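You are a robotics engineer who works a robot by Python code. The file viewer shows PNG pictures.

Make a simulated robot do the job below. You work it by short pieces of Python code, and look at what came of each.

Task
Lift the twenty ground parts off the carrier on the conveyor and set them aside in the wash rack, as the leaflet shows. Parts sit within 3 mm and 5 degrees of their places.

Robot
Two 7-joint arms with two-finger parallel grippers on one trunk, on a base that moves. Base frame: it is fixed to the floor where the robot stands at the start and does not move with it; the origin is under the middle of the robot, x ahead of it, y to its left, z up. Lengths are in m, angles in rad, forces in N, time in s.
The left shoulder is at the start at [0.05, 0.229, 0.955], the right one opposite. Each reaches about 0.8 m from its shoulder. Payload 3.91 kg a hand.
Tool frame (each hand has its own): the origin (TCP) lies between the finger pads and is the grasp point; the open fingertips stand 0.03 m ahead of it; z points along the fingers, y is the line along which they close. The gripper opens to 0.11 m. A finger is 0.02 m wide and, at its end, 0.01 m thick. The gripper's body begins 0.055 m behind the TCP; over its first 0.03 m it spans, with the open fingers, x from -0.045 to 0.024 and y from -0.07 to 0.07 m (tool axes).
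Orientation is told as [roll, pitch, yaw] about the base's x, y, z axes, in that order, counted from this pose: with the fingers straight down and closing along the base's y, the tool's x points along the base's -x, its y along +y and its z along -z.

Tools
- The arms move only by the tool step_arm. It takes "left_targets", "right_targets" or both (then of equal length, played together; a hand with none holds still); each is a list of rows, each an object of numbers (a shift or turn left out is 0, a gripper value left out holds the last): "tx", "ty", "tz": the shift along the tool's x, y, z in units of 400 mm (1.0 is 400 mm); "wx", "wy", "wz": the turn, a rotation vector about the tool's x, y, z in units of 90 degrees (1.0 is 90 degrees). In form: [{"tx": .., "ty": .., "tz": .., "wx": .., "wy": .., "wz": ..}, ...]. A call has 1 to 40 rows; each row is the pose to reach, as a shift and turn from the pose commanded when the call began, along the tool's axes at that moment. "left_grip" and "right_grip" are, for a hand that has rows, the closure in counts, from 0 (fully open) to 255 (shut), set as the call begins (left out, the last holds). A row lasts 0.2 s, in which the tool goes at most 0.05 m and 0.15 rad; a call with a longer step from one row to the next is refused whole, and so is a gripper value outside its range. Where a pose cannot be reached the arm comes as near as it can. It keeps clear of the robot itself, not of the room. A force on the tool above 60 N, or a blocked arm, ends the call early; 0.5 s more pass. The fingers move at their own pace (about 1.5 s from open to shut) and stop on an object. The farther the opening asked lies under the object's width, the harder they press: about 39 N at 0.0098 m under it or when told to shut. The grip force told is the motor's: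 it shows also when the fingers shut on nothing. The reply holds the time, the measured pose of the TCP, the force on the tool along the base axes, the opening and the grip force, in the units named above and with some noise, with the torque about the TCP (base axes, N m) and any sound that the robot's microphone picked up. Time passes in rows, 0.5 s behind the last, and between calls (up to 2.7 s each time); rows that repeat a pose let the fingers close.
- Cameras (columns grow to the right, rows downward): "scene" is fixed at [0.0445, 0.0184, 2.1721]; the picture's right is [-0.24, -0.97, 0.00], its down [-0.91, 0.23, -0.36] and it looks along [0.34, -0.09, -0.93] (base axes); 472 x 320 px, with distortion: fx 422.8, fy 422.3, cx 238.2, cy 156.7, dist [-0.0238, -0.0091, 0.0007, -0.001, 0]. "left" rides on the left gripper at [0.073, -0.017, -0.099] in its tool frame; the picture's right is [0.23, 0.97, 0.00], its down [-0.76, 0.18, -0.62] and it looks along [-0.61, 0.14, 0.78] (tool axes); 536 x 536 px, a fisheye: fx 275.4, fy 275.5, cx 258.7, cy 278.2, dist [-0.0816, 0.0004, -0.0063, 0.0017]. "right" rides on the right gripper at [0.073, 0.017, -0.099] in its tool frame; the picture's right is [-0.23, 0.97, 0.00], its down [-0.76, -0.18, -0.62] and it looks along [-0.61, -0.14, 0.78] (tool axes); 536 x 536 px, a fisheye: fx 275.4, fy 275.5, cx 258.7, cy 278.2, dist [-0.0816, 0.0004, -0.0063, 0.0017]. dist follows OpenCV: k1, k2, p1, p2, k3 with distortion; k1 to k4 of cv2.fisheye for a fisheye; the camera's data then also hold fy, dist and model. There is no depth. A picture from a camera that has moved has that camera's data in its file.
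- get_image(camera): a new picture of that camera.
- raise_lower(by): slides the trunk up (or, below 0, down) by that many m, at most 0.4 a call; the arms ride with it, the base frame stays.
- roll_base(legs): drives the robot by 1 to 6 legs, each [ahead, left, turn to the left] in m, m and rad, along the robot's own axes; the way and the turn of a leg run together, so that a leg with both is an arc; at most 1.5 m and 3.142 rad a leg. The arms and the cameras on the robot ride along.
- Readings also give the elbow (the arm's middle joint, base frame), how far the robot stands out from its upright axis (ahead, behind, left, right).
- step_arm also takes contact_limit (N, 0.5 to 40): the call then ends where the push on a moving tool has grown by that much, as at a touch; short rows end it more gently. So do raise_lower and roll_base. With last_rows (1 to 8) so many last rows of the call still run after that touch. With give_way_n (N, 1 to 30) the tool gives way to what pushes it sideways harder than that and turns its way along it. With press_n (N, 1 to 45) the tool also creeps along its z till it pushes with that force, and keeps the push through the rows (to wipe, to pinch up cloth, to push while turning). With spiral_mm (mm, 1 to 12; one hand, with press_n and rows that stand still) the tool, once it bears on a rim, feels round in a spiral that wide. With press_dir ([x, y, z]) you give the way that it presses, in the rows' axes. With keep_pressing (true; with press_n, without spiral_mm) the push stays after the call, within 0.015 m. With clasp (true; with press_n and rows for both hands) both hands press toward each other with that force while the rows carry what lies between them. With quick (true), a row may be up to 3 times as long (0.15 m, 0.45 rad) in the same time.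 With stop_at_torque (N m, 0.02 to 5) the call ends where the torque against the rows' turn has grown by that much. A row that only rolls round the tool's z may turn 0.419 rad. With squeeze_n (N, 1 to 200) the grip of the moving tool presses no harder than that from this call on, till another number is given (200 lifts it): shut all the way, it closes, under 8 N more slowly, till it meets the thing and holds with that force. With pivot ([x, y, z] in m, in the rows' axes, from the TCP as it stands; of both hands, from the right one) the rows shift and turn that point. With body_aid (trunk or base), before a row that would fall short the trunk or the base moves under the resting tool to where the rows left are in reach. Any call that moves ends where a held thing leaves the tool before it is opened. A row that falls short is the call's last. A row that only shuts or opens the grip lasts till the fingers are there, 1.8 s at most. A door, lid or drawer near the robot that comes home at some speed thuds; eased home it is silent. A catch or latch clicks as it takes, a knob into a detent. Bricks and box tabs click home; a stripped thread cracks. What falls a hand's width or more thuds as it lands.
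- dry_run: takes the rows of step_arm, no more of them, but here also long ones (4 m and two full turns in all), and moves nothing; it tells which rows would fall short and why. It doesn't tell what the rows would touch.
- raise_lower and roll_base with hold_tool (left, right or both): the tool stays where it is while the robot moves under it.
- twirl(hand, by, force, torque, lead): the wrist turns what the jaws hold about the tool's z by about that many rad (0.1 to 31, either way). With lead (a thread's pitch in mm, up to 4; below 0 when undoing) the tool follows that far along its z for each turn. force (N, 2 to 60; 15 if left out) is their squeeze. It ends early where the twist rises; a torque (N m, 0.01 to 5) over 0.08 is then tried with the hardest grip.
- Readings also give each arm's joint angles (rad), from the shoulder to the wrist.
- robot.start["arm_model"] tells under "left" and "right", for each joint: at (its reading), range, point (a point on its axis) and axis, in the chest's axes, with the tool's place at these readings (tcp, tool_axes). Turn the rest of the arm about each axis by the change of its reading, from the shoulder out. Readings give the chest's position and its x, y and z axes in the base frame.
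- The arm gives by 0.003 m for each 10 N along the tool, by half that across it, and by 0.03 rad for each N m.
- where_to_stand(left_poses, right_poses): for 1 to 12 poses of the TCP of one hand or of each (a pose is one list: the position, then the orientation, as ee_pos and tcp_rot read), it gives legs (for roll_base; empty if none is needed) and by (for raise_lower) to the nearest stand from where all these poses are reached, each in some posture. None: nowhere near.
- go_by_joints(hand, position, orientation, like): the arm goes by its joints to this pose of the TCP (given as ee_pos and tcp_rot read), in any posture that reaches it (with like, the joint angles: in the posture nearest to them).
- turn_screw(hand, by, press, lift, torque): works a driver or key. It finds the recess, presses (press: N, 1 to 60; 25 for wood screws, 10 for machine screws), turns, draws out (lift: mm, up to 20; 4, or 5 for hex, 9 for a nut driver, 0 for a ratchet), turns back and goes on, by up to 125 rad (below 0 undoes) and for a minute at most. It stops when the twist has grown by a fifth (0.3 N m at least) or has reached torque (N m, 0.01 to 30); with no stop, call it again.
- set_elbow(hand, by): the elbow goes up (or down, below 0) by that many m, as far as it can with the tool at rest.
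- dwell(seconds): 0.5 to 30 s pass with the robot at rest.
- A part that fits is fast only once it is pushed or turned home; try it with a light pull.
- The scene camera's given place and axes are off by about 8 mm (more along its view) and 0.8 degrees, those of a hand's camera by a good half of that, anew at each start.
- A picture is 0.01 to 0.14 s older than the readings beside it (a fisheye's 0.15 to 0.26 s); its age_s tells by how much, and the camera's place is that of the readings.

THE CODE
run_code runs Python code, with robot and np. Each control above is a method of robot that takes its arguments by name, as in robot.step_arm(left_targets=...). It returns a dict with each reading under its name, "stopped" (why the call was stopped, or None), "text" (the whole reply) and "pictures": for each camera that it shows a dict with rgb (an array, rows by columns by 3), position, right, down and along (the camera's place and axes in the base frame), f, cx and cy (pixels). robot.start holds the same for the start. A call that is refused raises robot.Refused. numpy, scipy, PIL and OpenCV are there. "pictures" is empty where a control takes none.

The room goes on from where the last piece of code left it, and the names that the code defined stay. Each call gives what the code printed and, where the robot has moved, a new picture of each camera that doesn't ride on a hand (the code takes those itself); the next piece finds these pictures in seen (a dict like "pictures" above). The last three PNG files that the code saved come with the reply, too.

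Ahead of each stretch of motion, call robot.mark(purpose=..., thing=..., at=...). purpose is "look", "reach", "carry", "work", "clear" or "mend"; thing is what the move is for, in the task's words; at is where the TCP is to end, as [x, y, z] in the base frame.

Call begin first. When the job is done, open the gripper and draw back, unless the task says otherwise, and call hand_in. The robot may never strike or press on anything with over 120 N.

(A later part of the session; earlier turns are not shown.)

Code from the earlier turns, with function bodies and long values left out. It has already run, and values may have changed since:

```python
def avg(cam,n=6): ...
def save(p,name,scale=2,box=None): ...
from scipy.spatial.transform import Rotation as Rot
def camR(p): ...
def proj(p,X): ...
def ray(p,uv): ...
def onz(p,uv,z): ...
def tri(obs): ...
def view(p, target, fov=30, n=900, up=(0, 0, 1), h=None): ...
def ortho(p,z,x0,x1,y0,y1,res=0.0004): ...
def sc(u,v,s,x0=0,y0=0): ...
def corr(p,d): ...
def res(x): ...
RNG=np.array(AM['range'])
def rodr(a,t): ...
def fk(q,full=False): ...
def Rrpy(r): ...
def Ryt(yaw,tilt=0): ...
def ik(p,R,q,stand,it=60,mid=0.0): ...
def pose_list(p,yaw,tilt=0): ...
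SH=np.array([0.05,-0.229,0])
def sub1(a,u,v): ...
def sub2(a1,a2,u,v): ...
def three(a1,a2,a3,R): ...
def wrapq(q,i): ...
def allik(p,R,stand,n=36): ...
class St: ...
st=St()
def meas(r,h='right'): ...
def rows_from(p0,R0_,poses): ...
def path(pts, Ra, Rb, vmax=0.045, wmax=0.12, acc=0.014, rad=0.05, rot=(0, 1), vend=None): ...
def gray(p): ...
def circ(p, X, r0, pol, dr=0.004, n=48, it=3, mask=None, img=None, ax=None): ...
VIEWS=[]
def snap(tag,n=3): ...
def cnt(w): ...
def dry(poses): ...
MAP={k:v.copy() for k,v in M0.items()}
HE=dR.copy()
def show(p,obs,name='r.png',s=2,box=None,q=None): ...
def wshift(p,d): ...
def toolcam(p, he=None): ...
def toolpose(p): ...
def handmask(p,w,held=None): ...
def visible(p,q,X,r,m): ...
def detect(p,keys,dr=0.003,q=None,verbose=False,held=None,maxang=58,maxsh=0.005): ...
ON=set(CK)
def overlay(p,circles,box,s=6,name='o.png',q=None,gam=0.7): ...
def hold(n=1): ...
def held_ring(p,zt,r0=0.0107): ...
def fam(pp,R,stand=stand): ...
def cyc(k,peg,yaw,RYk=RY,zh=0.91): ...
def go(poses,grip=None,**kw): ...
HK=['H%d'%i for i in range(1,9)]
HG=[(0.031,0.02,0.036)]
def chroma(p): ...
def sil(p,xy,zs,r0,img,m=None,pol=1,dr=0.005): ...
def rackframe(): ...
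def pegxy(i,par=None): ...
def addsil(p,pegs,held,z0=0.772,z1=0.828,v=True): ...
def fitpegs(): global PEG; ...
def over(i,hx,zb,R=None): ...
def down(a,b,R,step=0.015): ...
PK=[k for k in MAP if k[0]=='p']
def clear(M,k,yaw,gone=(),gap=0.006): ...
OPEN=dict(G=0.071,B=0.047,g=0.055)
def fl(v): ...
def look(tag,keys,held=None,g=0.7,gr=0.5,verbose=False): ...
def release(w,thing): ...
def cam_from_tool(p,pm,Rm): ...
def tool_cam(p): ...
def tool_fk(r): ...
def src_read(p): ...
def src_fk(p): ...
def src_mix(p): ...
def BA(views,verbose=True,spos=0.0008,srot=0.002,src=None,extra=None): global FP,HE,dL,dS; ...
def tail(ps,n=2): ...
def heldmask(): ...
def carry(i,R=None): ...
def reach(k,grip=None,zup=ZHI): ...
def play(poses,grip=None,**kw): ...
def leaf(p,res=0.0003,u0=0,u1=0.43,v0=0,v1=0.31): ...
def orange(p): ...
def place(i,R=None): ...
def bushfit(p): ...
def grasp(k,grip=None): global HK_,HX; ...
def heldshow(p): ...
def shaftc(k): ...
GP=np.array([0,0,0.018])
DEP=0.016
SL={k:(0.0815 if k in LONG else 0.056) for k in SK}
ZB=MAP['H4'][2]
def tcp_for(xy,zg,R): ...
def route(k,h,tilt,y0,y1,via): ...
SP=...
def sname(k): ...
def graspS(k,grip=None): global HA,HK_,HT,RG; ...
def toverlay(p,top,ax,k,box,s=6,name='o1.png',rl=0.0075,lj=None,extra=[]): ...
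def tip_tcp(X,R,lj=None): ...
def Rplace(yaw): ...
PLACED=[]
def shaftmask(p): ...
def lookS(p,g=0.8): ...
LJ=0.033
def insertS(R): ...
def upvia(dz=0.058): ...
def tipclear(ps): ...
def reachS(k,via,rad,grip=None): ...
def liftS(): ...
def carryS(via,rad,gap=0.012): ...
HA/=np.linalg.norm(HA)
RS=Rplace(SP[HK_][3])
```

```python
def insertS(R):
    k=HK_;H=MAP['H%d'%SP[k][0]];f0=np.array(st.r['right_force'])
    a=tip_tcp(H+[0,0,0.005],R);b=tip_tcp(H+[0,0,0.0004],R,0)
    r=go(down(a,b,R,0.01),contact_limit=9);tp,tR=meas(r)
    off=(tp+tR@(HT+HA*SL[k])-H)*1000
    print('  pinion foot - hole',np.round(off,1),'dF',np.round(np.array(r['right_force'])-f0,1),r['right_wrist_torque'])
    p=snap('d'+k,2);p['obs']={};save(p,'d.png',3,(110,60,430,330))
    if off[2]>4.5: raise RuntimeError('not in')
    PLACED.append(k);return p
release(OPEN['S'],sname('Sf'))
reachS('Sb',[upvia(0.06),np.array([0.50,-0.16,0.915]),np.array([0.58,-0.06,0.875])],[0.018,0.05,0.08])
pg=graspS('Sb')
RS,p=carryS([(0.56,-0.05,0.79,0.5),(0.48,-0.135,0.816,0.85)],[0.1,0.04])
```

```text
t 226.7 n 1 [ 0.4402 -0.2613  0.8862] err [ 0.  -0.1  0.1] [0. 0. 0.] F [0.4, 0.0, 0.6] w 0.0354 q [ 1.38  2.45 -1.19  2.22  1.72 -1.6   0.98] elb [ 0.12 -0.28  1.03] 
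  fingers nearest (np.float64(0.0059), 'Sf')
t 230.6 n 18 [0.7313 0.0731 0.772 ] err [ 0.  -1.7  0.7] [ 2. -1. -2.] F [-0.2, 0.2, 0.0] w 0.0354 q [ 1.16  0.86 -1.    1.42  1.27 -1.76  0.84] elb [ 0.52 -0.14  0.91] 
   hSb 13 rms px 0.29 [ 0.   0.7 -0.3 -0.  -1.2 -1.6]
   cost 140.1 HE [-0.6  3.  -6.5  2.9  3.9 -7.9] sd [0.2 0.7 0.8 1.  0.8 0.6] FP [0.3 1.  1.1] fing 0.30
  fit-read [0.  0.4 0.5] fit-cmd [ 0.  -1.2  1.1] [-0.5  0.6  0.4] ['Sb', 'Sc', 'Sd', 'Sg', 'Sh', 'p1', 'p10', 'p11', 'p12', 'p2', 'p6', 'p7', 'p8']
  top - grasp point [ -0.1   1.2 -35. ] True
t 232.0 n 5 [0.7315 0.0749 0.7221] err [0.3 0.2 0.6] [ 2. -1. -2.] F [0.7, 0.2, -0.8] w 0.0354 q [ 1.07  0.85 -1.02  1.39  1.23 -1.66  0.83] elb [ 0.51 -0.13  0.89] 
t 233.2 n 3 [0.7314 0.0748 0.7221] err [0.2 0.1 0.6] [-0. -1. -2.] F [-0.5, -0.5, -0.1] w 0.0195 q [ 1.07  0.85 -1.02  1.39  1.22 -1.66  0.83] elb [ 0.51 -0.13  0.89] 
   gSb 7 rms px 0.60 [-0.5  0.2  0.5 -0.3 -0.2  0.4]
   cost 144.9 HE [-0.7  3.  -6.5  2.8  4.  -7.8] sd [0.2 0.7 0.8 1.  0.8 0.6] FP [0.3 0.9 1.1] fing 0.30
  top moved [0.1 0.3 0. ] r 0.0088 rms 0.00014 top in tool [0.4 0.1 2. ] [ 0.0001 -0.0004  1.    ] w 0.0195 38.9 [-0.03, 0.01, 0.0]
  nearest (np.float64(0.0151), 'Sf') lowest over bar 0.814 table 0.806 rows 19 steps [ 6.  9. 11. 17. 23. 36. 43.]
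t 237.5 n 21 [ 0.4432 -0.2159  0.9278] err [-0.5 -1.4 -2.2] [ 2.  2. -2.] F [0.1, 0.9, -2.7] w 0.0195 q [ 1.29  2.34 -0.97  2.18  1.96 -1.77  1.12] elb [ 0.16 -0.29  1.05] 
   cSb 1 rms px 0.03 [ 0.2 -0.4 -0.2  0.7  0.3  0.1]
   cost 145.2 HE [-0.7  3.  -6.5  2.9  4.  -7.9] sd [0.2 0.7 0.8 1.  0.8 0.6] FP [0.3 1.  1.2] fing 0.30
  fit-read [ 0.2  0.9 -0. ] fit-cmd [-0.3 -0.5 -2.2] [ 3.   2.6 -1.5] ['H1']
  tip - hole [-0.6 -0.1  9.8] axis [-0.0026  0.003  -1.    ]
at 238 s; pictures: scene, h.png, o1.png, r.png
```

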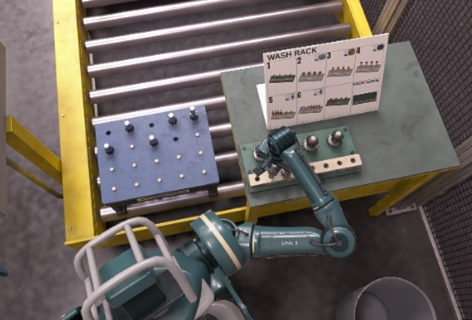

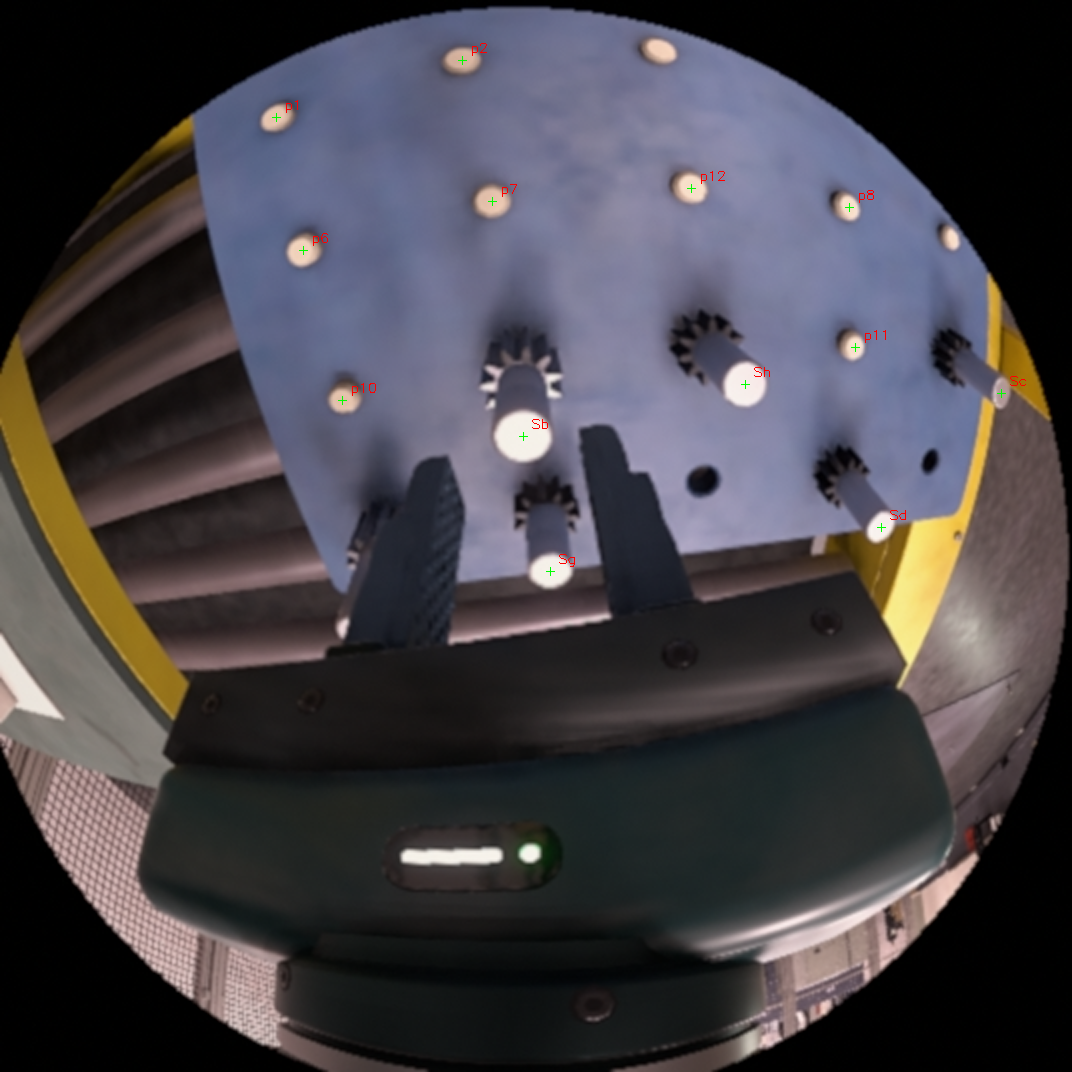

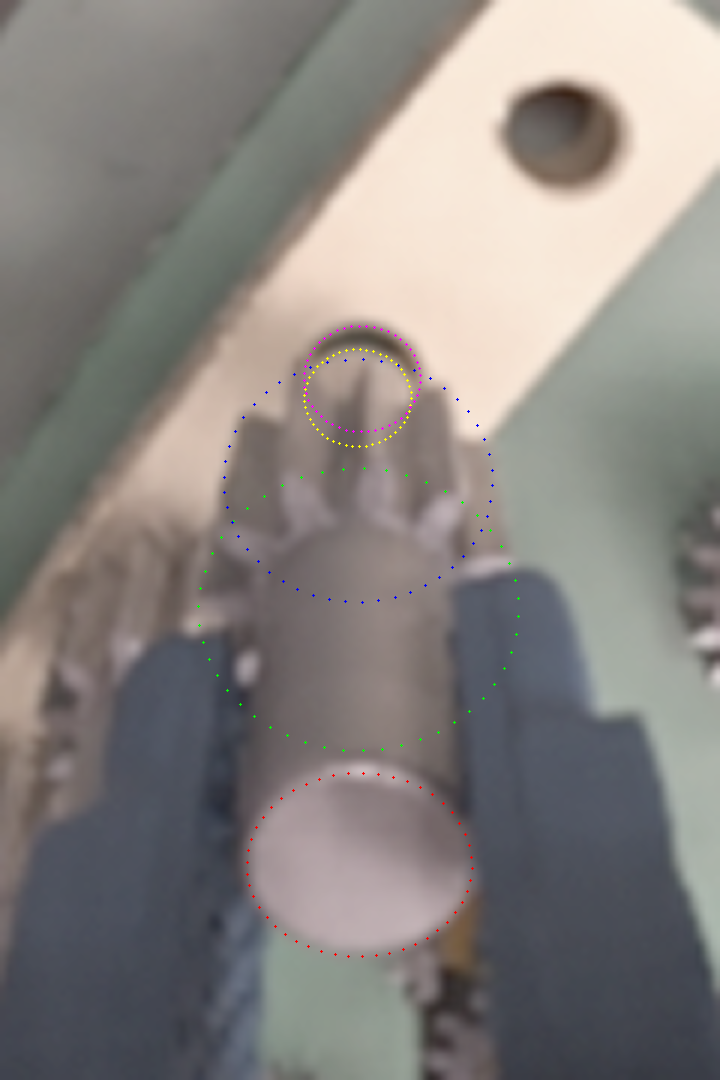

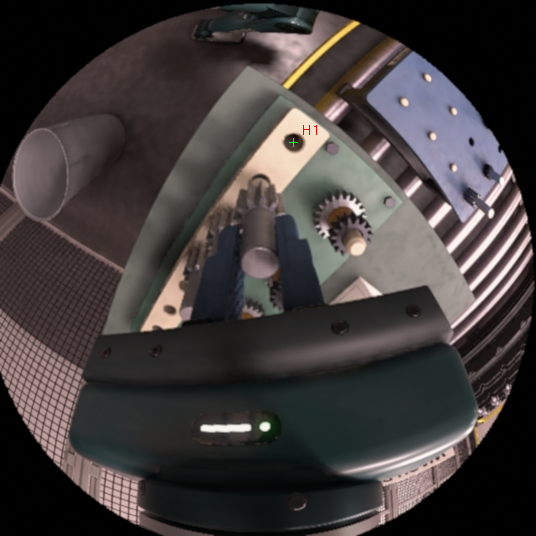

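```python
p=insertS(RS)
def green(p):
    a=p['rgb'].astype(float);return (a[...,1]-a[...,0])/(a[...,0]+a[...,1]+10)*100
def screws(v,q,m,verbose=False):
    o={}
    for k in('sFL','sBL','sFR'):
        d=MAP[k]-q['position']
        if np.degrees(np.arctan2(np.hypot(*d[:2]),-d[2]))>38 or not visible(v,q,MAP[k],0.011,m): continue
        c=circ(q,MAP[k],0.0072,1,dr=0.004,img=green(v))
        if c is None: continue
        ok=c['n']>0.85 and abs(c['r']-0.0072)<0.0013 and np.linalg.norm(c['X']-MAP[k])<0.005
        if verbose: print(v['tag'],k,np.round((c['X']-MAP[k])*1000,1),'r %.4f n %.2f'%(c['r'],c['n']),ok)
        if ok: o[k]=c['uv']
    return o
for v in VIEWS:
    if v['tag'][0]=='c' and 'fit' in v: v['obs'].update(screws(v,v['fit'],handmask(v,v['r']['right_width'],HG),True))
BA(VIEWS,verbose=False);print([MAP[k] for k in('sFL','sBL','sFR')])
def lookS(p,g=0.8):
    q=corr(src_mix(p),HE);m=shaftmask(p);filled=['H%d'%SP[j][0] for j in PLACED]
    p['obs']=detect(p,[k for k in HK+PK+sorted(ON) if k not in filled and visible(p,q,MAP[k],0.0105,m)],q=q,dr=0.0035,maxsh=0.005,maxang=55);p['obs'].update(screws(p,q,m));BA(VIEWS,verbose=1)
    tp,tR=toolpose(p);pm,Rm=meas(st.r);dp=tp-st.p;dr=Rot.from_matrix(tR@st.R.T).as_rotvec()
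    print('  fit-read',np.round((tp-pm)*1000,1),'fit-cmd',np.round(dp*1000,1),np.round(dr*1000,1),sorted(p['obs']))
    st.p=st.p+g*dp;st.R=Rot.from_rotvec(g*dr).as_matrix()@st.R
    print('  tip - hole',np.round((tp+tR@(HT+HA*(SL[HK_]+LJ))-MAP['H%d'%SP[HK_][0]])*1000,1),'axis',tR@HA)
release(OPEN['S'],sname('Sb'))
reachS('Sa',[upvia(0.06),np.array([0.52,-0.13,0.915]),np.array([0.62,-0.07,0.875])],[0.018,0.05,0.08])
pg=graspS('Sa')
RS,p=carryS([(0.58,-0.06,0.79,0.5),(0.49,-0.125,0.816,0.88)],[0.1,0.04])
```

```text
t 239.6 n 5 [ 0.4436 -0.2144  0.8874] err [-0.1  0.2  2. ] [-1. -7. -3.] F [-0.2, 0.2, 2.4] w 0.0195 q [ 1.31  2.36 -1.12  2.25  1.88 -1.65  1.12] elb [ 0.16 -0.29  1.05] 
  pinion foot - hole [0.5 0.1 2.4] dF [-0.3 -0.7  5.1] [0.02, 0.05, -0.02]
cG3 sFL [-0.5  2.1  0. ] r 0.0067 n 1.00 True
cG3 sBL [0.7 1.4 0. ] r 0.0067 n 1.00 True
cG1 sFR [-0.3 -1.   0. ] r 0.0062 n 1.00 True
cB2 sFL [-0.6  0.9  0. ] r 0.0063 n 1.00 True
cB2 sBL [ 0.6 -0.   0. ] r 0.0065 n 1.00 True
cB4 sFL [-0.4  2.2  0. ] r 0.0067 n 1.00 True
cB4 sBL [0.9 1.4 0. ] r 0.0067 n 1.00 True
cB3 sFR [-0.4 -0.7  0. ] r 0.0064 n 1.00 True
cg1 sFL [-0.6  0.8  0. ] r 0.0063 n 1.00 True
cg1 sBL [ 0.6 -0.1  0. ] r 0.0066 n 1.00 True
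cg4 sFL [-0.3  2.1  0. ] r 0.0066 n 1.00 True
cg4 sBL [0.8 1.3 0. ] r 0.0066 n 1.00 True
cg3 sFR [-0.2 -0.8  0. ] r 0.0063 n 1.00 True
cSf sFL [0.3 1.2 0. ] r 0.0067 n 0.98 True
cSf sBL [1.4 0.3 0. ] r 0.0069 n 1.00 True
cSb sFL [0.5 0.9 0. ] r 0.0065 n 1.00 True
cSb sBL [ 1.3 -0.1  0. ] r 0.0068 n 1.00 True
   cost 147.2 HE [-0.7  3.  -6.5  2.9  4.  -7.9] sd [0.2 0.7 0.8 1.  0.8 0.6] FP [0.3 1.  1.2] fing 0.30
[array([ 0.485 , -0.1506,  0.7743]), array([ 0.5751, -0.1559,  0.7743]), array([ 0.463 , -0.522 ,  0.7742])]
t 240.6 n 1 [ 0.4437 -0.2145  0.8874] err [0.  0.1 2. ] [-1. -7. -3.] F [-0.8, 0.1, 0.2] w 0.0356 q [ 1.31  2.36 -1.12  2.25  1.88 -1.65  1.12] elb [ 0.16 -0.29  1.05] 
  fingers nearest (np.float64(0.0055), 'Sb')
t 243.2 n 17 [ 0.6939 -0.0471  0.8522] err [-110.2  -32.8   80.7] [  -0.    0. -123.] F [0.0, 0.0, -1.0] w 0.0356 q [ 1.11  1.19 -0.78  1.62  1.41 -1.93  0.84] elb [ 0.47 -0.22  0.94] STOP stopped in row 11 (right hand): the arm was blocked (forearm on something outside); the commanded pose is now the measured one
    ['the right forearm leant on something, up to 51 N', 'hardest press of base, trunk or arm so far: 43 N', 'stops so far: 1', 'stopped in row 11 (right hand): the arm was blocked (forearm on something outside); the commanded pose is now the measured one']
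   hSa 10 rms px 0.24 [ 0.8  0.4 -0.1 -1.2  2.1 -2.2]
   cost 152.1 HE [-0.7  2.9 -6.5  2.7  4.1 -7.9] sd [0.2 0.7 0.8 1.  0.8 0.6] FP [0.3 1.  1.2] fing 0.30
  fit-read [1.  1.2 0. ] fit-cmd [1.  1.2 0. ] [-0.3 -0.3  3.6] ['Sd', 'Sg', 'Sh', 'p1', 'p10', 'p11', 'p12', 'p2', 'p6', 'p7']
  top - grasp point [ 109.2   31.5 -114.8] False
Traceback (most recent call last):
  File "code63", line 27, in <module>
    reachS('Sa',[upvia(0.06),np.array([0.52,-0.13,0.915]),np.array([0.62,-0.07,0.875])],[0.018,0.05,0.08])
    ~~~~~~^^^^^^^^^^^^^^^^^^^^^^^^^^^^^^^^^^^^^^^^^^^^^^^^^^^^^^^^^^^^^^^^^^^^^^^^^^^^^^^^^^^^^^^^^^^^^^^^
  File "code60", line 21, in reachS
    if k not in p['obs']: raise RuntimeError('part not seen')
                          ^^^^^^^^^^^^^^^^^^^^^^^^^^^^^^^^^^^
RuntimeError: part not seen
at 243 s; hardest press of base, trunk or arm so far: 43 N; pictures: scene, d.png, h.png
```

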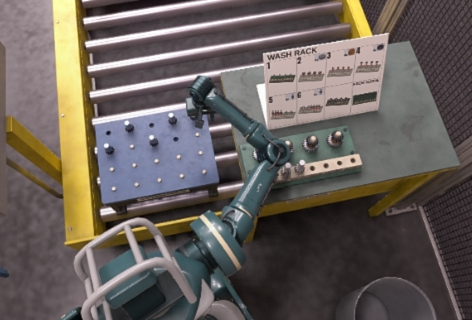

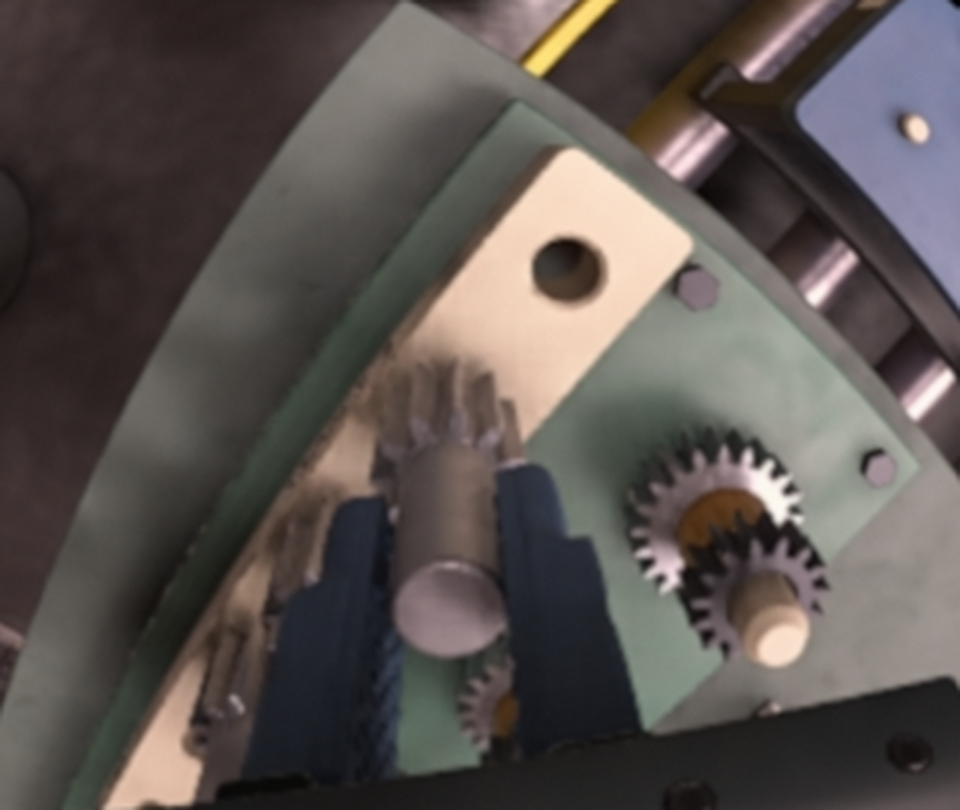

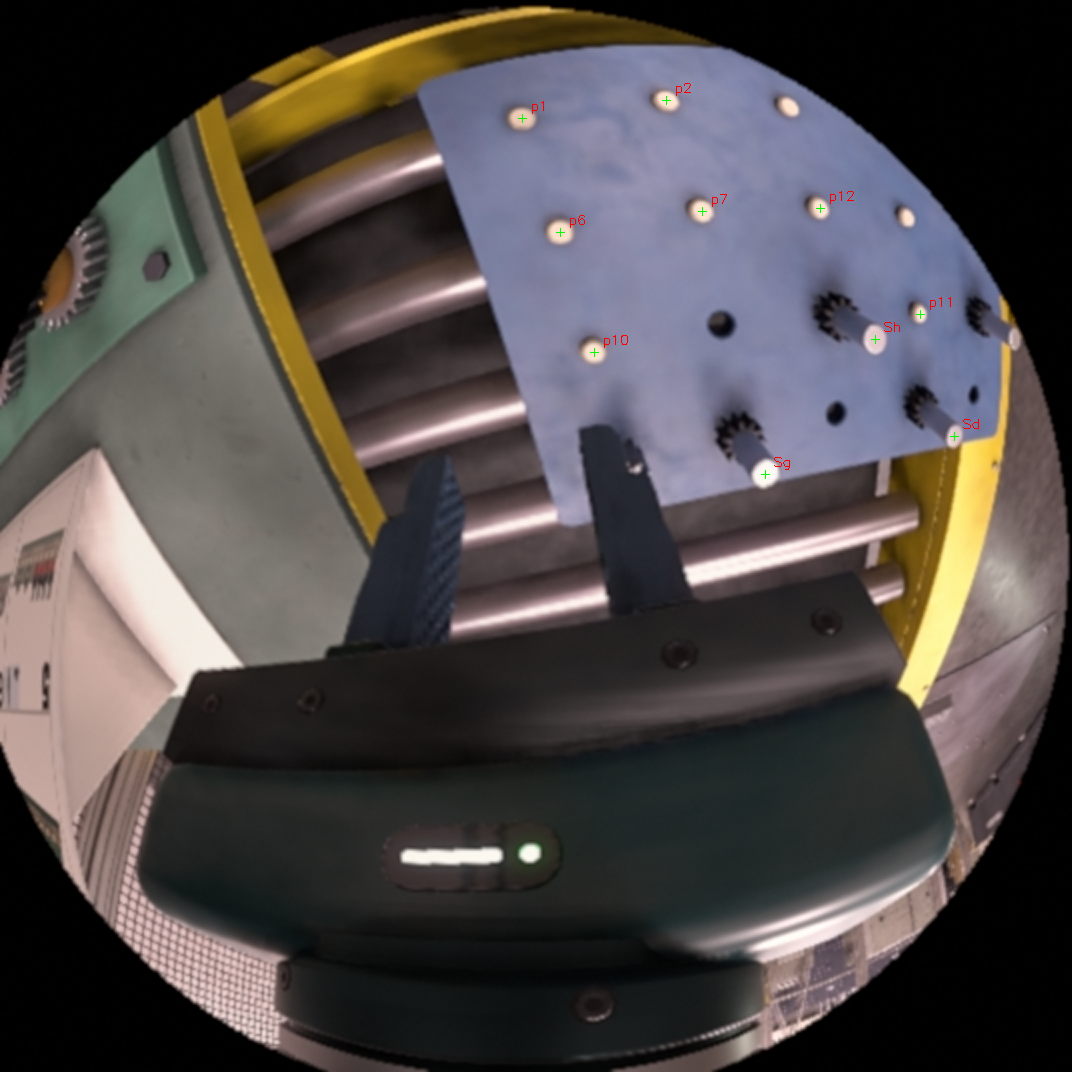

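```python
print(st.r['text'])
Qs=np.array([r['right_joint angles'] for r in st.log[8:]]);Qs=Qs[np.r_[True,np.abs(np.diff(Qs,axis=0)).max(1)>0.03]]
def nullv(q):
    J=fk(q,True)[2];return np.linalg.svd(J)[2][-1]
Ns=np.array([nullv(q) for q in Qs]);print(len(Qs))
# does plain least-motion IK reproduce the logged postures along my routes?
def standof(r): return (r['chest position'][0],r['chest position'][1],0.391,r['chest position'][2])
def simq(q,ps,stand):
    out=[];a,b=fk(q);Rb=rodr(np.array([0,0,1.]),stand[2]);p0=Rb@a+[stand[0],stand[1],stand[3]];R0_=Rb@b
    for p1,R1_ in ps:
        rv=Rot.from_matrix(R0_.T@R1_).as_rotvec();n=max(2,int(np.linalg.norm(p1-p0)/0.01))
        for t in np.arange(1,n+1)/n:
            q,e,el=ik(p0+(p1-p0)*t,R0_@Rot.from_rotvec(rv*t).as_matrix(),q,stand,it=8);out.append((q,e,el))
        p0,R0_=p1,R1_
    return out
r0=st.log[-2];pa_,Ra_=meas(r0)
ps=path([pa_,pa_+[0,0,0.06],(0.52,-0.13,0.915),(0.62,-0.07,0.875),meas(st.r)[0]],Ra_,meas(st.r)[1],rad=[0.018,0.05,0.05])
o=simq(np.array(r0['right_joint angles']),ps,standof(r0));print(o[-1],st.r['right_joint angles'],st.r['right_elbow'])
save(avg('scene',6),'s.png',9,(215,112,365,212))
```

```text
time_s: 243.2
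left_ee_pos: [0.2805, 0.63, 1.0373]
left_tcp_rot: [-0.002, -0.001, 0.391]
left_force: [1.0, -0.6, 0.0]
left_wrist_torque: [0.0, 0.01, 0.0]
left_width: 0.1101
left_gripper_force: 0.1
left_joint angles: [2.677, 1.222, -2.014, 1.923, 2.135, -2.012, 0.747]
left_elbow: [0.0261, 0.7066, 1.0898]
right_ee_pos: [0.6939, -0.0471, 0.8522]
right_tcp_rot: [0.0, 0.0, -0.123]
right_force: [0.0, 0.0, -1.0]
right_wrist_torque: [0.01, 0.0, 0.0]
right_width: 0.0356
right_gripper_force: 0.1
right_joint angles: [1.107, 1.19, -0.777, 1.616, 1.412, -1.93, 0.843]
right_elbow: [0.4674, -0.2205, 0.9389]
right joints allow a turn about the tool's z of: [2.094, -3.84]
the right forearm leant on something, up to 51 N
trunk travel left (down, up): [-0.208, 0.295]
robot x, y, heading: [0.1152, 0.1856, 0.392]
stands out: [0.492, 0.295, 0.582, 0.576]
chest position: [0.1158, 0.1903, 0.9841]
chest axes: [[0.9244, 0.3814, 0.0002], [-0.3814, 0.9244, -0.0011], [-0.0006, 0.0009, 1.0]]
hardest press of base, trunk or arm so far: 43 N
stops so far: 1
stopped in row 11 (right hand): the arm was blocked (forearm on something outside); the commanded pose is now the measured one
59
(array([ 1.1186,  1.1928, -0.7979,  1.6204,  1.4165, -1.923 ,  0.8505]), np.float64(5.393141417776244e-05), array([ 0.4696, -0.2204,  0.9416])) [1.107, 1.19, -0.777, 1.616, 1.412, -1.93, 0.843] [0.4674, -0.2205, 0.9389]
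at 243 s; hardest press of base, trunk or arm so far: 43 N; pictures: s.png
```

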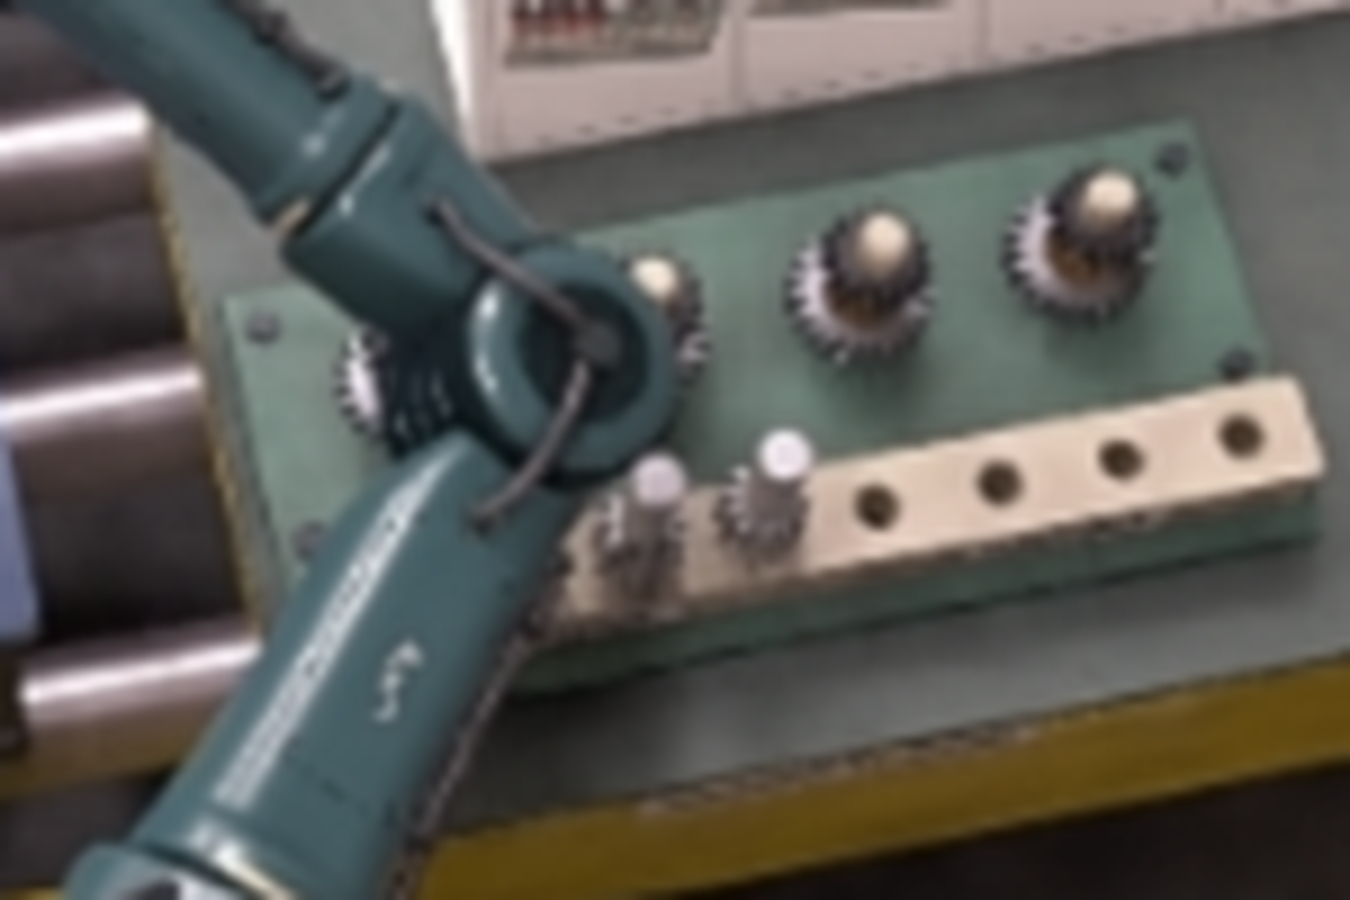

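```python
def armclear(o,stand,placed):
    Rb=rodr(np.array([0,0,1.]),stand[2]);org=np.array([stand[0],stand[1],stand[3]]);sh=Rb@SH+org;worst=(1,)
    tops=[(j,MAP['H%d'%SP[j][0]]+[0,0,SL[j]+0.002]) for j in placed]+[('peg%d'%i,np.r_[pegxy(i),0.841]) for i in(1,2,3,4)]
    for q,e,el in o:
        w=Rb@fk(q,True)[3][5]+org
        for j,T in tops:
            ds=[np.linalg.norm(el-T)-0.072]
            for a,b in((sh,el),(el,w)):
                t=np.clip((T-a)@(b-a)/((b-a)@(b-a)),0,1);ds.append(np.linalg.norm(a+t*(b-a)-T)-0.058)
            if min(ds)<worst[0]: worst=(round(float(min(ds)),3),j,np.round(el,2))
    return worst
def report(o,stand,placed):
    Q=np.array([x[0] for x in o]);m=np.minimum(Q-RNG[:,0],RNG[:,1]-Q).min(0)
    return 'err %.4f'%max(x[1] for x in o),'margin',np.round(m,2).tolist(),'q4min %.2f'%Q[:,3].min(),armclear(o,stand,placed)
def reach_path(p0,R0_,k,via,rad):
    h,tilt,y0,y1=SP[k];c=MAP[k];R=Ryt(y0,tilt);hov=tcp_for(c,c[2]+0.034,R)
    return path([p0]+via+[np.r_[hov[:2],0.86],hov],R0_,R,rad=rad+[0.06],rot=(0.15,0.85))
def back_via(k,p0):
    up=p0+[0,0,0.062]
    if k=='Sd': return [up,np.array([0.52,-0.10,0.945])],[0.018,0.06]
    return [up,np.array([0.515,p0[1]+0.06,0.935]),np.array([0.56,-0.12,0.945])],[0.018,0.04,0.1]
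def carry_via(k):
    if k=='Sa': return [(0.64,-0.04,0.81,0.4),(0.49,-0.125,0.82,0.88)],[0.1,0.04]
    H=MAP['H%d'%SP[k][0]]
    return [(0.60,-0.06,0.86,0.35),(0.535,-0.2,0.858,0.55),(0.495,H[1]+0.015,0.858,0.92)],[0.1,0.06,0.04]
def carry_path(p0,R0_,k,ht,ha,R,gap=0.012):
    h,tilt,y0,y1=SP[k];H=MAP['H%d'%h];via,rad=carry_via(k);off=ht+ha*(SL[k]+LJ)
    def at(x,y,zb,f): return np.array([x,y,zb])-Ryt(y0+(y1-y0)*f,tilt)@off
    up=np.r_[p0[:2],at(0,0,0.79,0)[2]];hov=H+[0,0,gap]-R@off
    mid=[] if k=='Sa' else [H+[0.004,0,gap+0.03]-R@off]
    start=[(p0+[0,0,z],R0_) for z in(0.003,0.009,0.018,0.029)]
    return start+path([p0+[0,0,0.036],up]+[at(*v) for v in via]+mid+[hov],R0_,R,rad=[0.05]+rad+[0.015]*len(mid),rot=(0.15,0.9))
def simall(dz):
    stand=list(standof(st.r));stand[3]+=dz;q=np.array(st.r['right_joint angles']);p0,R0_=st.p+[0,0,dz],st.R;placed=list(PLACED)
    for k in ('Sa','Sd','Sc','Sh','Sg'):
        h,tilt,y0,y1=SP[k];via,rad=([],[]) if k=='Sa' else back_via(k,p0)
        ps=reach_path(p0,R0_,k,via,rad);R=ps[-1][1];g=tcp_for(MAP[k],MAP[k][2]-DEP,R);ps.append((g,R))
        o=simq(q,ps,stand);q=o[-1][0];print(' reach',k,*report(o,stand,placed))
        ht=R.T@(MAP[k]-g);ha=R.T@[0,0,-1.];Rb_=Ryt(y1,tilt);ps=carry_path(g,R,k,ht,ha,Rb_);p0=ps[-1][0]-[0,0,0.012+LJ];R0_=Rb_;ps.append((p0,R0_))
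        o=simq(q,ps,stand);q=o[-1][0];print(' carry',k,*report(o,stand,placed));placed.append(k)
for dz in (0.06,0.10): print(dz);simall(dz)
```

```text
0.06
 reach Sa err 0.0001 margin [1.76, 1.17, 1.62, 0.83, 1.46, 0.08, 2.17] q4min 0.87 (0.044, 'Sb', array([ 0.48, -0.21,  0.99]))
 carry Sa err 0.0001 margin [1.68, 0.22, 1.34, 0.11, 0.95, 0.04, 1.5] q4min 0.87 (0.044, 'Sb', array([ 0.47, -0.21,  1.  ]))
 reach Sd err 0.0001 margin [1.68, 0.23, 1.36, 0.11, 0.91, 0.08, 1.44] q4min 0.67 (0.026, 'Sa', array([ 0.49, -0.18,  0.97]))
 carry Sd err 0.0001 margin [1.63, 0.17, 0.96, 0.28, 1.1, 0.15, 1.92] q4min 0.68 (0.037, 'Sa', array([ 0.49, -0.18,  0.98]))
 reach Sc err 0.0000 margin [1.63, 0.17, 0.97, 0.26, 1.12, 0.19, 1.93] q4min 0.89 (0.031, 'Sa', array([ 0.5 , -0.17,  0.97]))
 carry Sc err 0.0001 margin [1.64, 0.09, 0.97, 0.28, 1.14, 0.12, 1.88] q4min 0.89 (0.037, 'Sa', array([ 0.5 , -0.18,  0.98]))
 reach Sh err 0.0000 margin [1.65, 0.1, 0.98, 0.28, 1.15, 0.26, 1.93] q4min 1.42 (0.021, 'Sa', array([ 0.51, -0.1 ,  0.9 ]))
 carry Sh err 0.0001 margin [1.64, 0.04, 0.99, 0.27, 1.17, 0.18, 1.86] q4min 1.43 (0.021, 'Sa', array([ 0.51, -0.1 ,  0.9 ]))
 reach Sg err 0.0000 margin [1.64, 0.05, 1.0, 0.3, 1.2, 0.33, 1.9] q4min 1.13 (0.019, 'Sa', array([ 0.51, -0.11,  0.91]))
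 carry Sg err 0.0001 margin [1.62, 0.01, 1.0, 0.27, 1.2, 0.22, 1.78] q4min 1.13 (0.019, 'Sa', array([ 0.51, -0.11,  0.92]))
0.1
 reach Sa err 0.0001 margin [1.82, 1.12, 1.61, 0.73, 1.46, 0.08, 2.17] q4min 0.76 (0.078, 'Sb', array([ 0.49, -0.19,  1.02]))
 carry Sa err 0.0001 margin [1.76, 0.21, 1.25, 0.11, 1.03, 0.14, 1.5] q4min 0.77 (0.072, 'Sb', array([ 0.48, -0.21,  1.02]))
 reach Sd err 0.0001 margin [1.75, 0.22, 1.27, 0.11, 0.98, 0.19, 1.45] q4min 0.49 (0.047, 'Sa', array([ 0.49, -0.17,  0.99]))
 carry Sd err 0.0001 margin [1.7, 0.18, 0.82, 0.24, 1.03, 0.26, 1.9] q4min 0.50 (0.058, 'Sa', array([ 0.5 , -0.17,  1.  ]))
 reach Sc err 0.0000 margin [1.7, 0.19, 0.84, 0.23, 1.05, 0.28, 1.9] q4min 0.76 (0.05, 'Sa', array([ 0.5 , -0.16,  0.99]))
 carry Sc err 0.0001 margin [1.72, 0.11, 0.84, 0.24, 1.08, 0.21, 1.86] q4min 0.77 (0.055, 'Sa', array([ 0.5 , -0.16,  1.  ]))
 reach Sh err 0.0000 margin [1.75, 0.11, 0.86, 0.25, 1.1, 0.35, 1.91] q4min 1.34 (0.03, 'Sa', array([ 0.5 , -0.09,  0.93]))
 carry Sh err 0.0001 margin [1.76, 0.06, 0.86, 0.24, 1.14, 0.28, 1.83] q4min 1.34 (0.03, 'Sa', array([ 0.5 , -0.09,  0.92]))
 reach Sg err 0.0000 margin [1.77, 0.07, 0.88, 0.27, 1.17, 0.43, 1.87] q4min 1.03 (0.035, 'Sa', array([ 0.51, -0.1 ,  0.94]))
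 carry Sg err 0.0001 margin [1.77, 0.02, 0.88, 0.24, 1.2, 0.33, 1.75] q4min 1.04 (0.035, 'Sa', array([ 0.51, -0.1 ,  0.94]))
at 243 s; hardest press of base, trunk or arm so far: 43 N; pictures: none, as the robot has not moved
```

```python
SP['Sh']=(6,6,15,-45);SP['Sg']=(5,9,10,-45)
simall(0.10)
robot.mark(purpose='mend',thing='lift the elbow clear of the placed shafts',at=fl(st.p+[0,0,0.10]))
r=robot.raise_lower(by=0.10);print(r['text']);st.r=r;st.p,st.R=meas(r)
save(avg('scene',6),'s.png',9,(215,112,365,212))
```

```text
reach Sa err 0.0001 margin [1.82, 1.12, 1.61, 0.73, 1.46, 0.08, 2.17] q4min 0.76 (0.078, 'Sb', array([ 0.49, -0.19,  1.02]))
 carry Sa err 0.0001 margin [1.76, 0.21, 1.25, 0.11, 1.03, 0.14, 1.5] q4min 0.77 (0.072, 'Sb', array([ 0.48, -0.21,  1.02]))
 reach Sd err 0.0001 margin [1.75, 0.22, 1.27, 0.11, 0.98, 0.19, 1.45] q4min 0.49 (0.047, 'Sa', array([ 0.49, -0.17,  0.99]))
 carry Sd err 0.0001 margin [1.7, 0.18, 0.82, 0.24, 1.03, 0.26, 1.9] q4min 0.50 (0.058, 'Sa', array([ 0.5 , -0.17,  1.  ]))
 reach Sc err 0.0000 margin [1.7, 0.19, 0.84, 0.23, 1.05, 0.28, 1.9] q4min 0.76 (0.05, 'Sa', array([ 0.5 , -0.16,  0.99]))
 carry Sc err 0.0001 margin [1.72, 0.11, 0.84, 0.24, 1.08, 0.21, 1.86] q4min 0.77 (0.055, 'Sa', array([ 0.5 , -0.16,  1.  ]))
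 reach Sh err 0.0000 margin [1.75, 0.11, 0.86, 0.3, 1.1, 0.23, 1.94] q4min 1.17 (0.05, 'Sa', array([ 0.5 , -0.17,  1.  ]))
 carry Sh err 0.0001 margin [1.81, 0.14, 0.9, 0.36, 1.01, 0.16, 1.9] q4min 1.18 (0.057, 'Sa', array([ 0.51, -0.07,  0.93]))
 reach Sg err 0.0000 margin [1.81, 0.15, 0.92, 0.37, 1.03, 0.31, 1.94] q4min 0.88 (0.056, 'Sa', array([ 0.52, -0.08,  0.95]))
 carry Sg err 0.0001 margin [1.81, 0.07, 0.92, 0.32, 1.09, 0.24, 1.81] q4min 0.89 (0.056, 'Sa', array([ 0.52, -0.08,  0.95]))
time_s: 245.0
left_ee_pos: [0.2816, 0.6303, 1.1419]
left_tcp_rot: [0.0, -0.001, 0.391]
left_force: [-0.2, -0.3, -0.3]
left_wrist_torque: [0.0, 0.0, 0.0]
left_width: 0.1101
left_gripper_force: 0.0
left_joint angles: [2.714, 1.204, -2.049, 1.908, 2.147, -2.009, 0.738]
left_elbow: [0.0232, 0.7027, 1.1981]
right_ee_pos: [0.6935, -0.0478, 0.9528]
right_tcp_rot: [0.0, -0.002, -0.123]
right_force: [0.3, 0.5, 0.4]
right_wrist_torque: [-0.01, 0.01, 0.0]
right_width: 0.0356
right_gripper_force: 0.1
right_joint angles: [1.107, 1.192, -0.775, 1.62, 1.41, -1.932, 0.845]
right_elbow: [0.4688, -0.2222, 1.0384]
the right forearm leant on something, up to 14 N
trunk travel left (down, up): [-0.303, 0.2]
robot x, y, heading: [0.1151, 0.1855, 0.392]
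stands out: [0.492, 0.295, 0.58, 0.577]
chest position: [0.1155, 0.189, 1.0834]
chest axes: [[0.9245, 0.3811, -0.0001], [-0.3811, 0.9245, 0.0], [0.0001, 0.0, 1.0]]
hardest press of base, trunk or arm so far: 43 N
stops so far: 1
at 245 s; hardest press of base, trunk or arm so far: 43 N; pictures: scene, s.png
```

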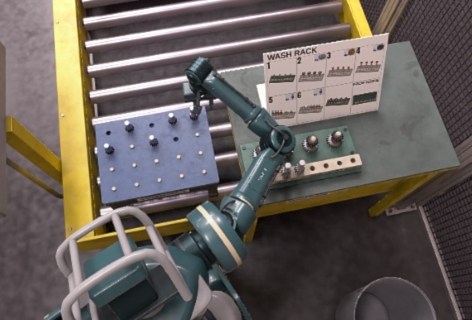

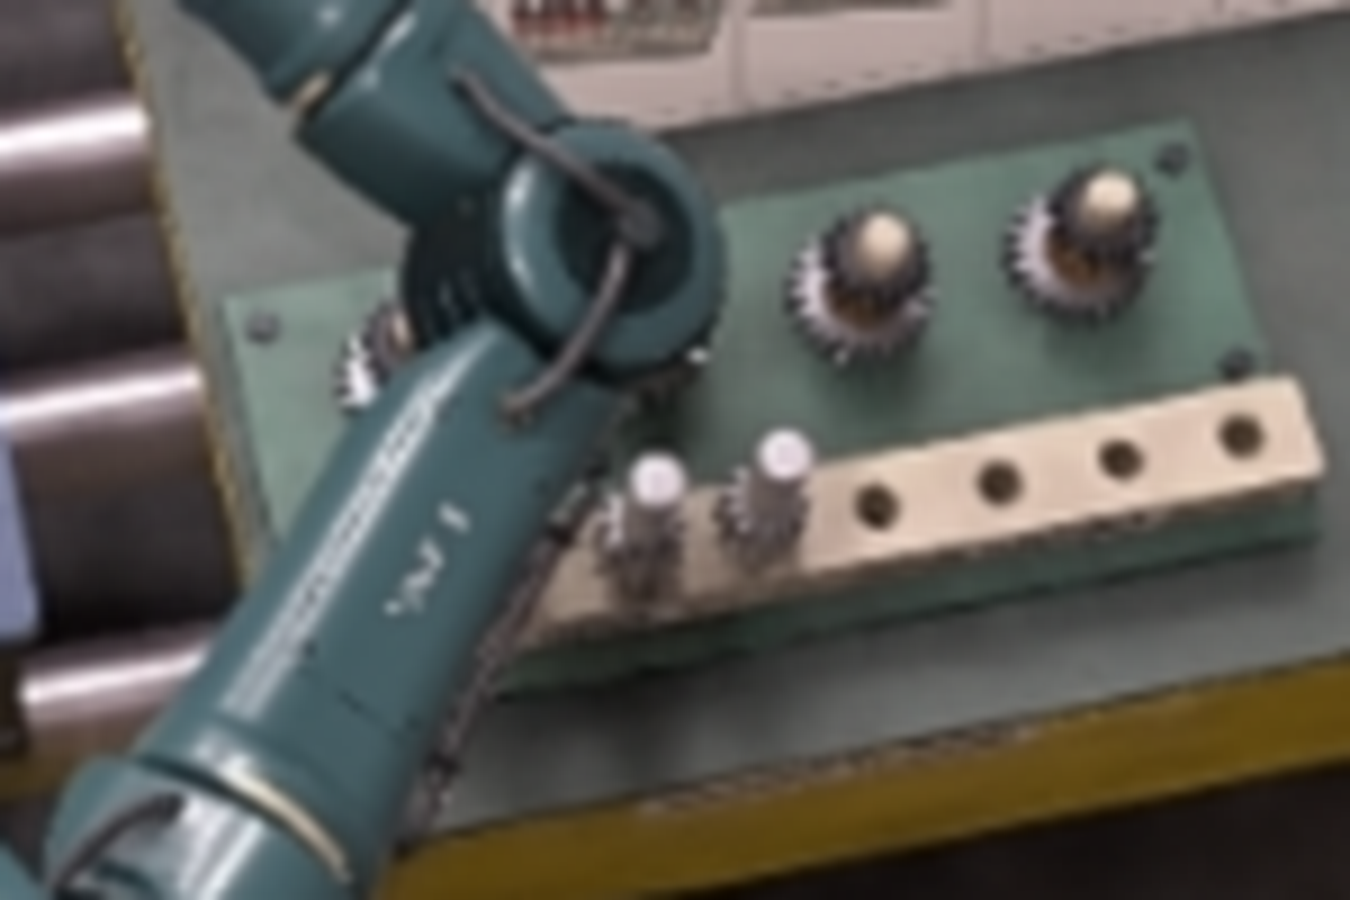

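```python
def gate(ps,need=0.025):
    stand=standof(st.r);o=simq(np.array(st.r['right_joint angles']),ps,stand);a=armclear(o,stand,PLACED);print('  arm nearest',a,'elbow at end',np.round(o[-1][2],2))
    if a[0]<need: raise RuntimeError('arm too near')
def reachS(k,first=False):
    via,rad=([],[]) if first else back_via(k,st.p)
    ps=reach_path(st.p,st.R,k,via,rad);R=ps[-1][1];c=MAP[k];g=tcp_for(c,c[2]-DEP,R)
    w=tipclear(ps);print('  fingers nearest',w)
    if w[0]<0.005: raise RuntimeError('path too near')
    gate(ps+[(g,R)]);robot.mark(purpose='reach',thing=sname(k),at=fl(g))
    r=go(tail(ps))
    if r['stopped']: raise RuntimeError('stopped')
    p=look('h'+k,sorted(ON)+PK);tp,tR=toolpose(p)
    print('  top - grasp point',np.round((MAP[k]-tp-tR@GP)*1000,1),k in p['obs']);show(p,p['obs'],s=2,name='h.png')
    if k not in p['obs']: raise RuntimeError('part not seen')
    return p
def carryS():
    k=HK_;h,tilt,y0,y1=SP[k];H=MAP['H%d'%h];R=Rplace(y1);ps=carry_path(st.p,st.R,k,HT,HA,R)
    T=np.array([a+b@(HT+HA*(SL[k]+LJ)) for a,b in ps])
    obst=[(j,MAP[j][:2],MAP[j][2],0.0165) for j in ON]+[('peg%d'%i,pegxy(i),0.841,0.021) for i in(1,2,3,4)]+[(j,MAP['H%d'%SP[j][0]][:2],ZB+SL[j],0.0165) for j in PLACED]
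    Tf=np.concatenate([np.linspace(a,b,6) for a,b in zip(T[:-1],T[1:])]);worst=(1,)
    for j,xy,zt,r_ in obst:
        dh=np.linalg.norm(Tf[:,:2]-xy,axis=1)-r_;d=np.minimum(np.hypot(np.maximum(dh-0.008,0),np.maximum(Tf[:,2]-zt,0)),np.hypot(np.maximum(dh-0.0165,0),np.maximum(Tf[:,2]+LJ-zt,0)))
        if d.min()<worst[0]: worst=(round(d.min(),4),j)
    onbar=(Tf[:,1]<-0.125)&(Tf[:,0]<0.48);ontab=Tf[:,1]<-0.10
    print('  nearest',worst,'lowest over bar %.3f table %.3f'%(Tf[onbar,2].min(),Tf[ontab,2].min()),'rows',len(ps))
    if worst[0]<0.009 or Tf[onbar,2].min()<ZB+0.008 or Tf[ontab,2].min()<0.785: raise RuntimeError('path too near')
    gate(ps+[(tip_tcp(H,R,0),R)]);robot.mark(purpose='carry',thing=sname(k),at=fl(tip_tcp(H,R,0)))
    r=go(tail(ps))
    if r['stopped']: raise RuntimeError('stopped')
    p=snap('c'+k);lookS(p);toverlay(p,HT,HA,k,(200,120,320,300),s=6,rl=0.0079,extra=[(MAP['H%d'%h],0.0085)]);show(p,p['obs'],s=2,name='r.png')
    return R,p
reachS('Sa',first=True);pg=graspS('Sa');RS,p=carryS()
```

```text
fingers nearest (np.float64(0.203), 'peg1')
  arm nearest (0.078, 'Sb', array([ 0.49, -0.19,  1.02])) elbow at end [ 0.52 -0.1   0.96]
t 247.7 n 10 [ 0.804  -0.0165  0.7696] err [-0.  -2.1 -1.9] [-0. -2. -5.] F [0.9, 0.0, 0.1] w 0.0356 q [ 1.05  0.77 -0.91  0.89  1.11 -1.54  0.4 ] elb [ 0.52 -0.11  0.97] 
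    ['hardest press of base, trunk or arm so far: 43 N', 'stops so far: 1']
   hSa 4 rms px 0.35 [ 1.  -0.1 -0.6  0.5  0.2 -0.2]
   cost 154.9 HE [-0.7  2.9 -6.5  2.7  4.  -7.9] sd [0.2 0.7 0.8 1.  0.7 0.6] FP [0.3 1.  1.2] fing 0.30
  fit-read [-0.6  1.9  0.4] fit-cmd [-0.6 -0.3 -1.5] [-0.4 -0.6 -4.5] ['Sd', 'Sg', 'p10', 'p6']
  top - grasp point [  0.6   0.2 -32.5] False
Traceback (most recent call last):
  File "code67", line 33, in <module>
    reachS('Sa',first=True);pg=graspS('Sa');RS,p=carryS()
    ~~~~~~^^^^^^^^^^^^^^^^^
  File "code67", line 15, in reachS
    if k not in p['obs']: raise RuntimeError('part not seen')
                          ^^^^^^^^^^^^^^^^^^^^^^^^^^^^^^^^^^^
RuntimeError: part not seen
at 248 s; hardest press of base, trunk or arm so far: 43 N; pictures: scene, h.png
```

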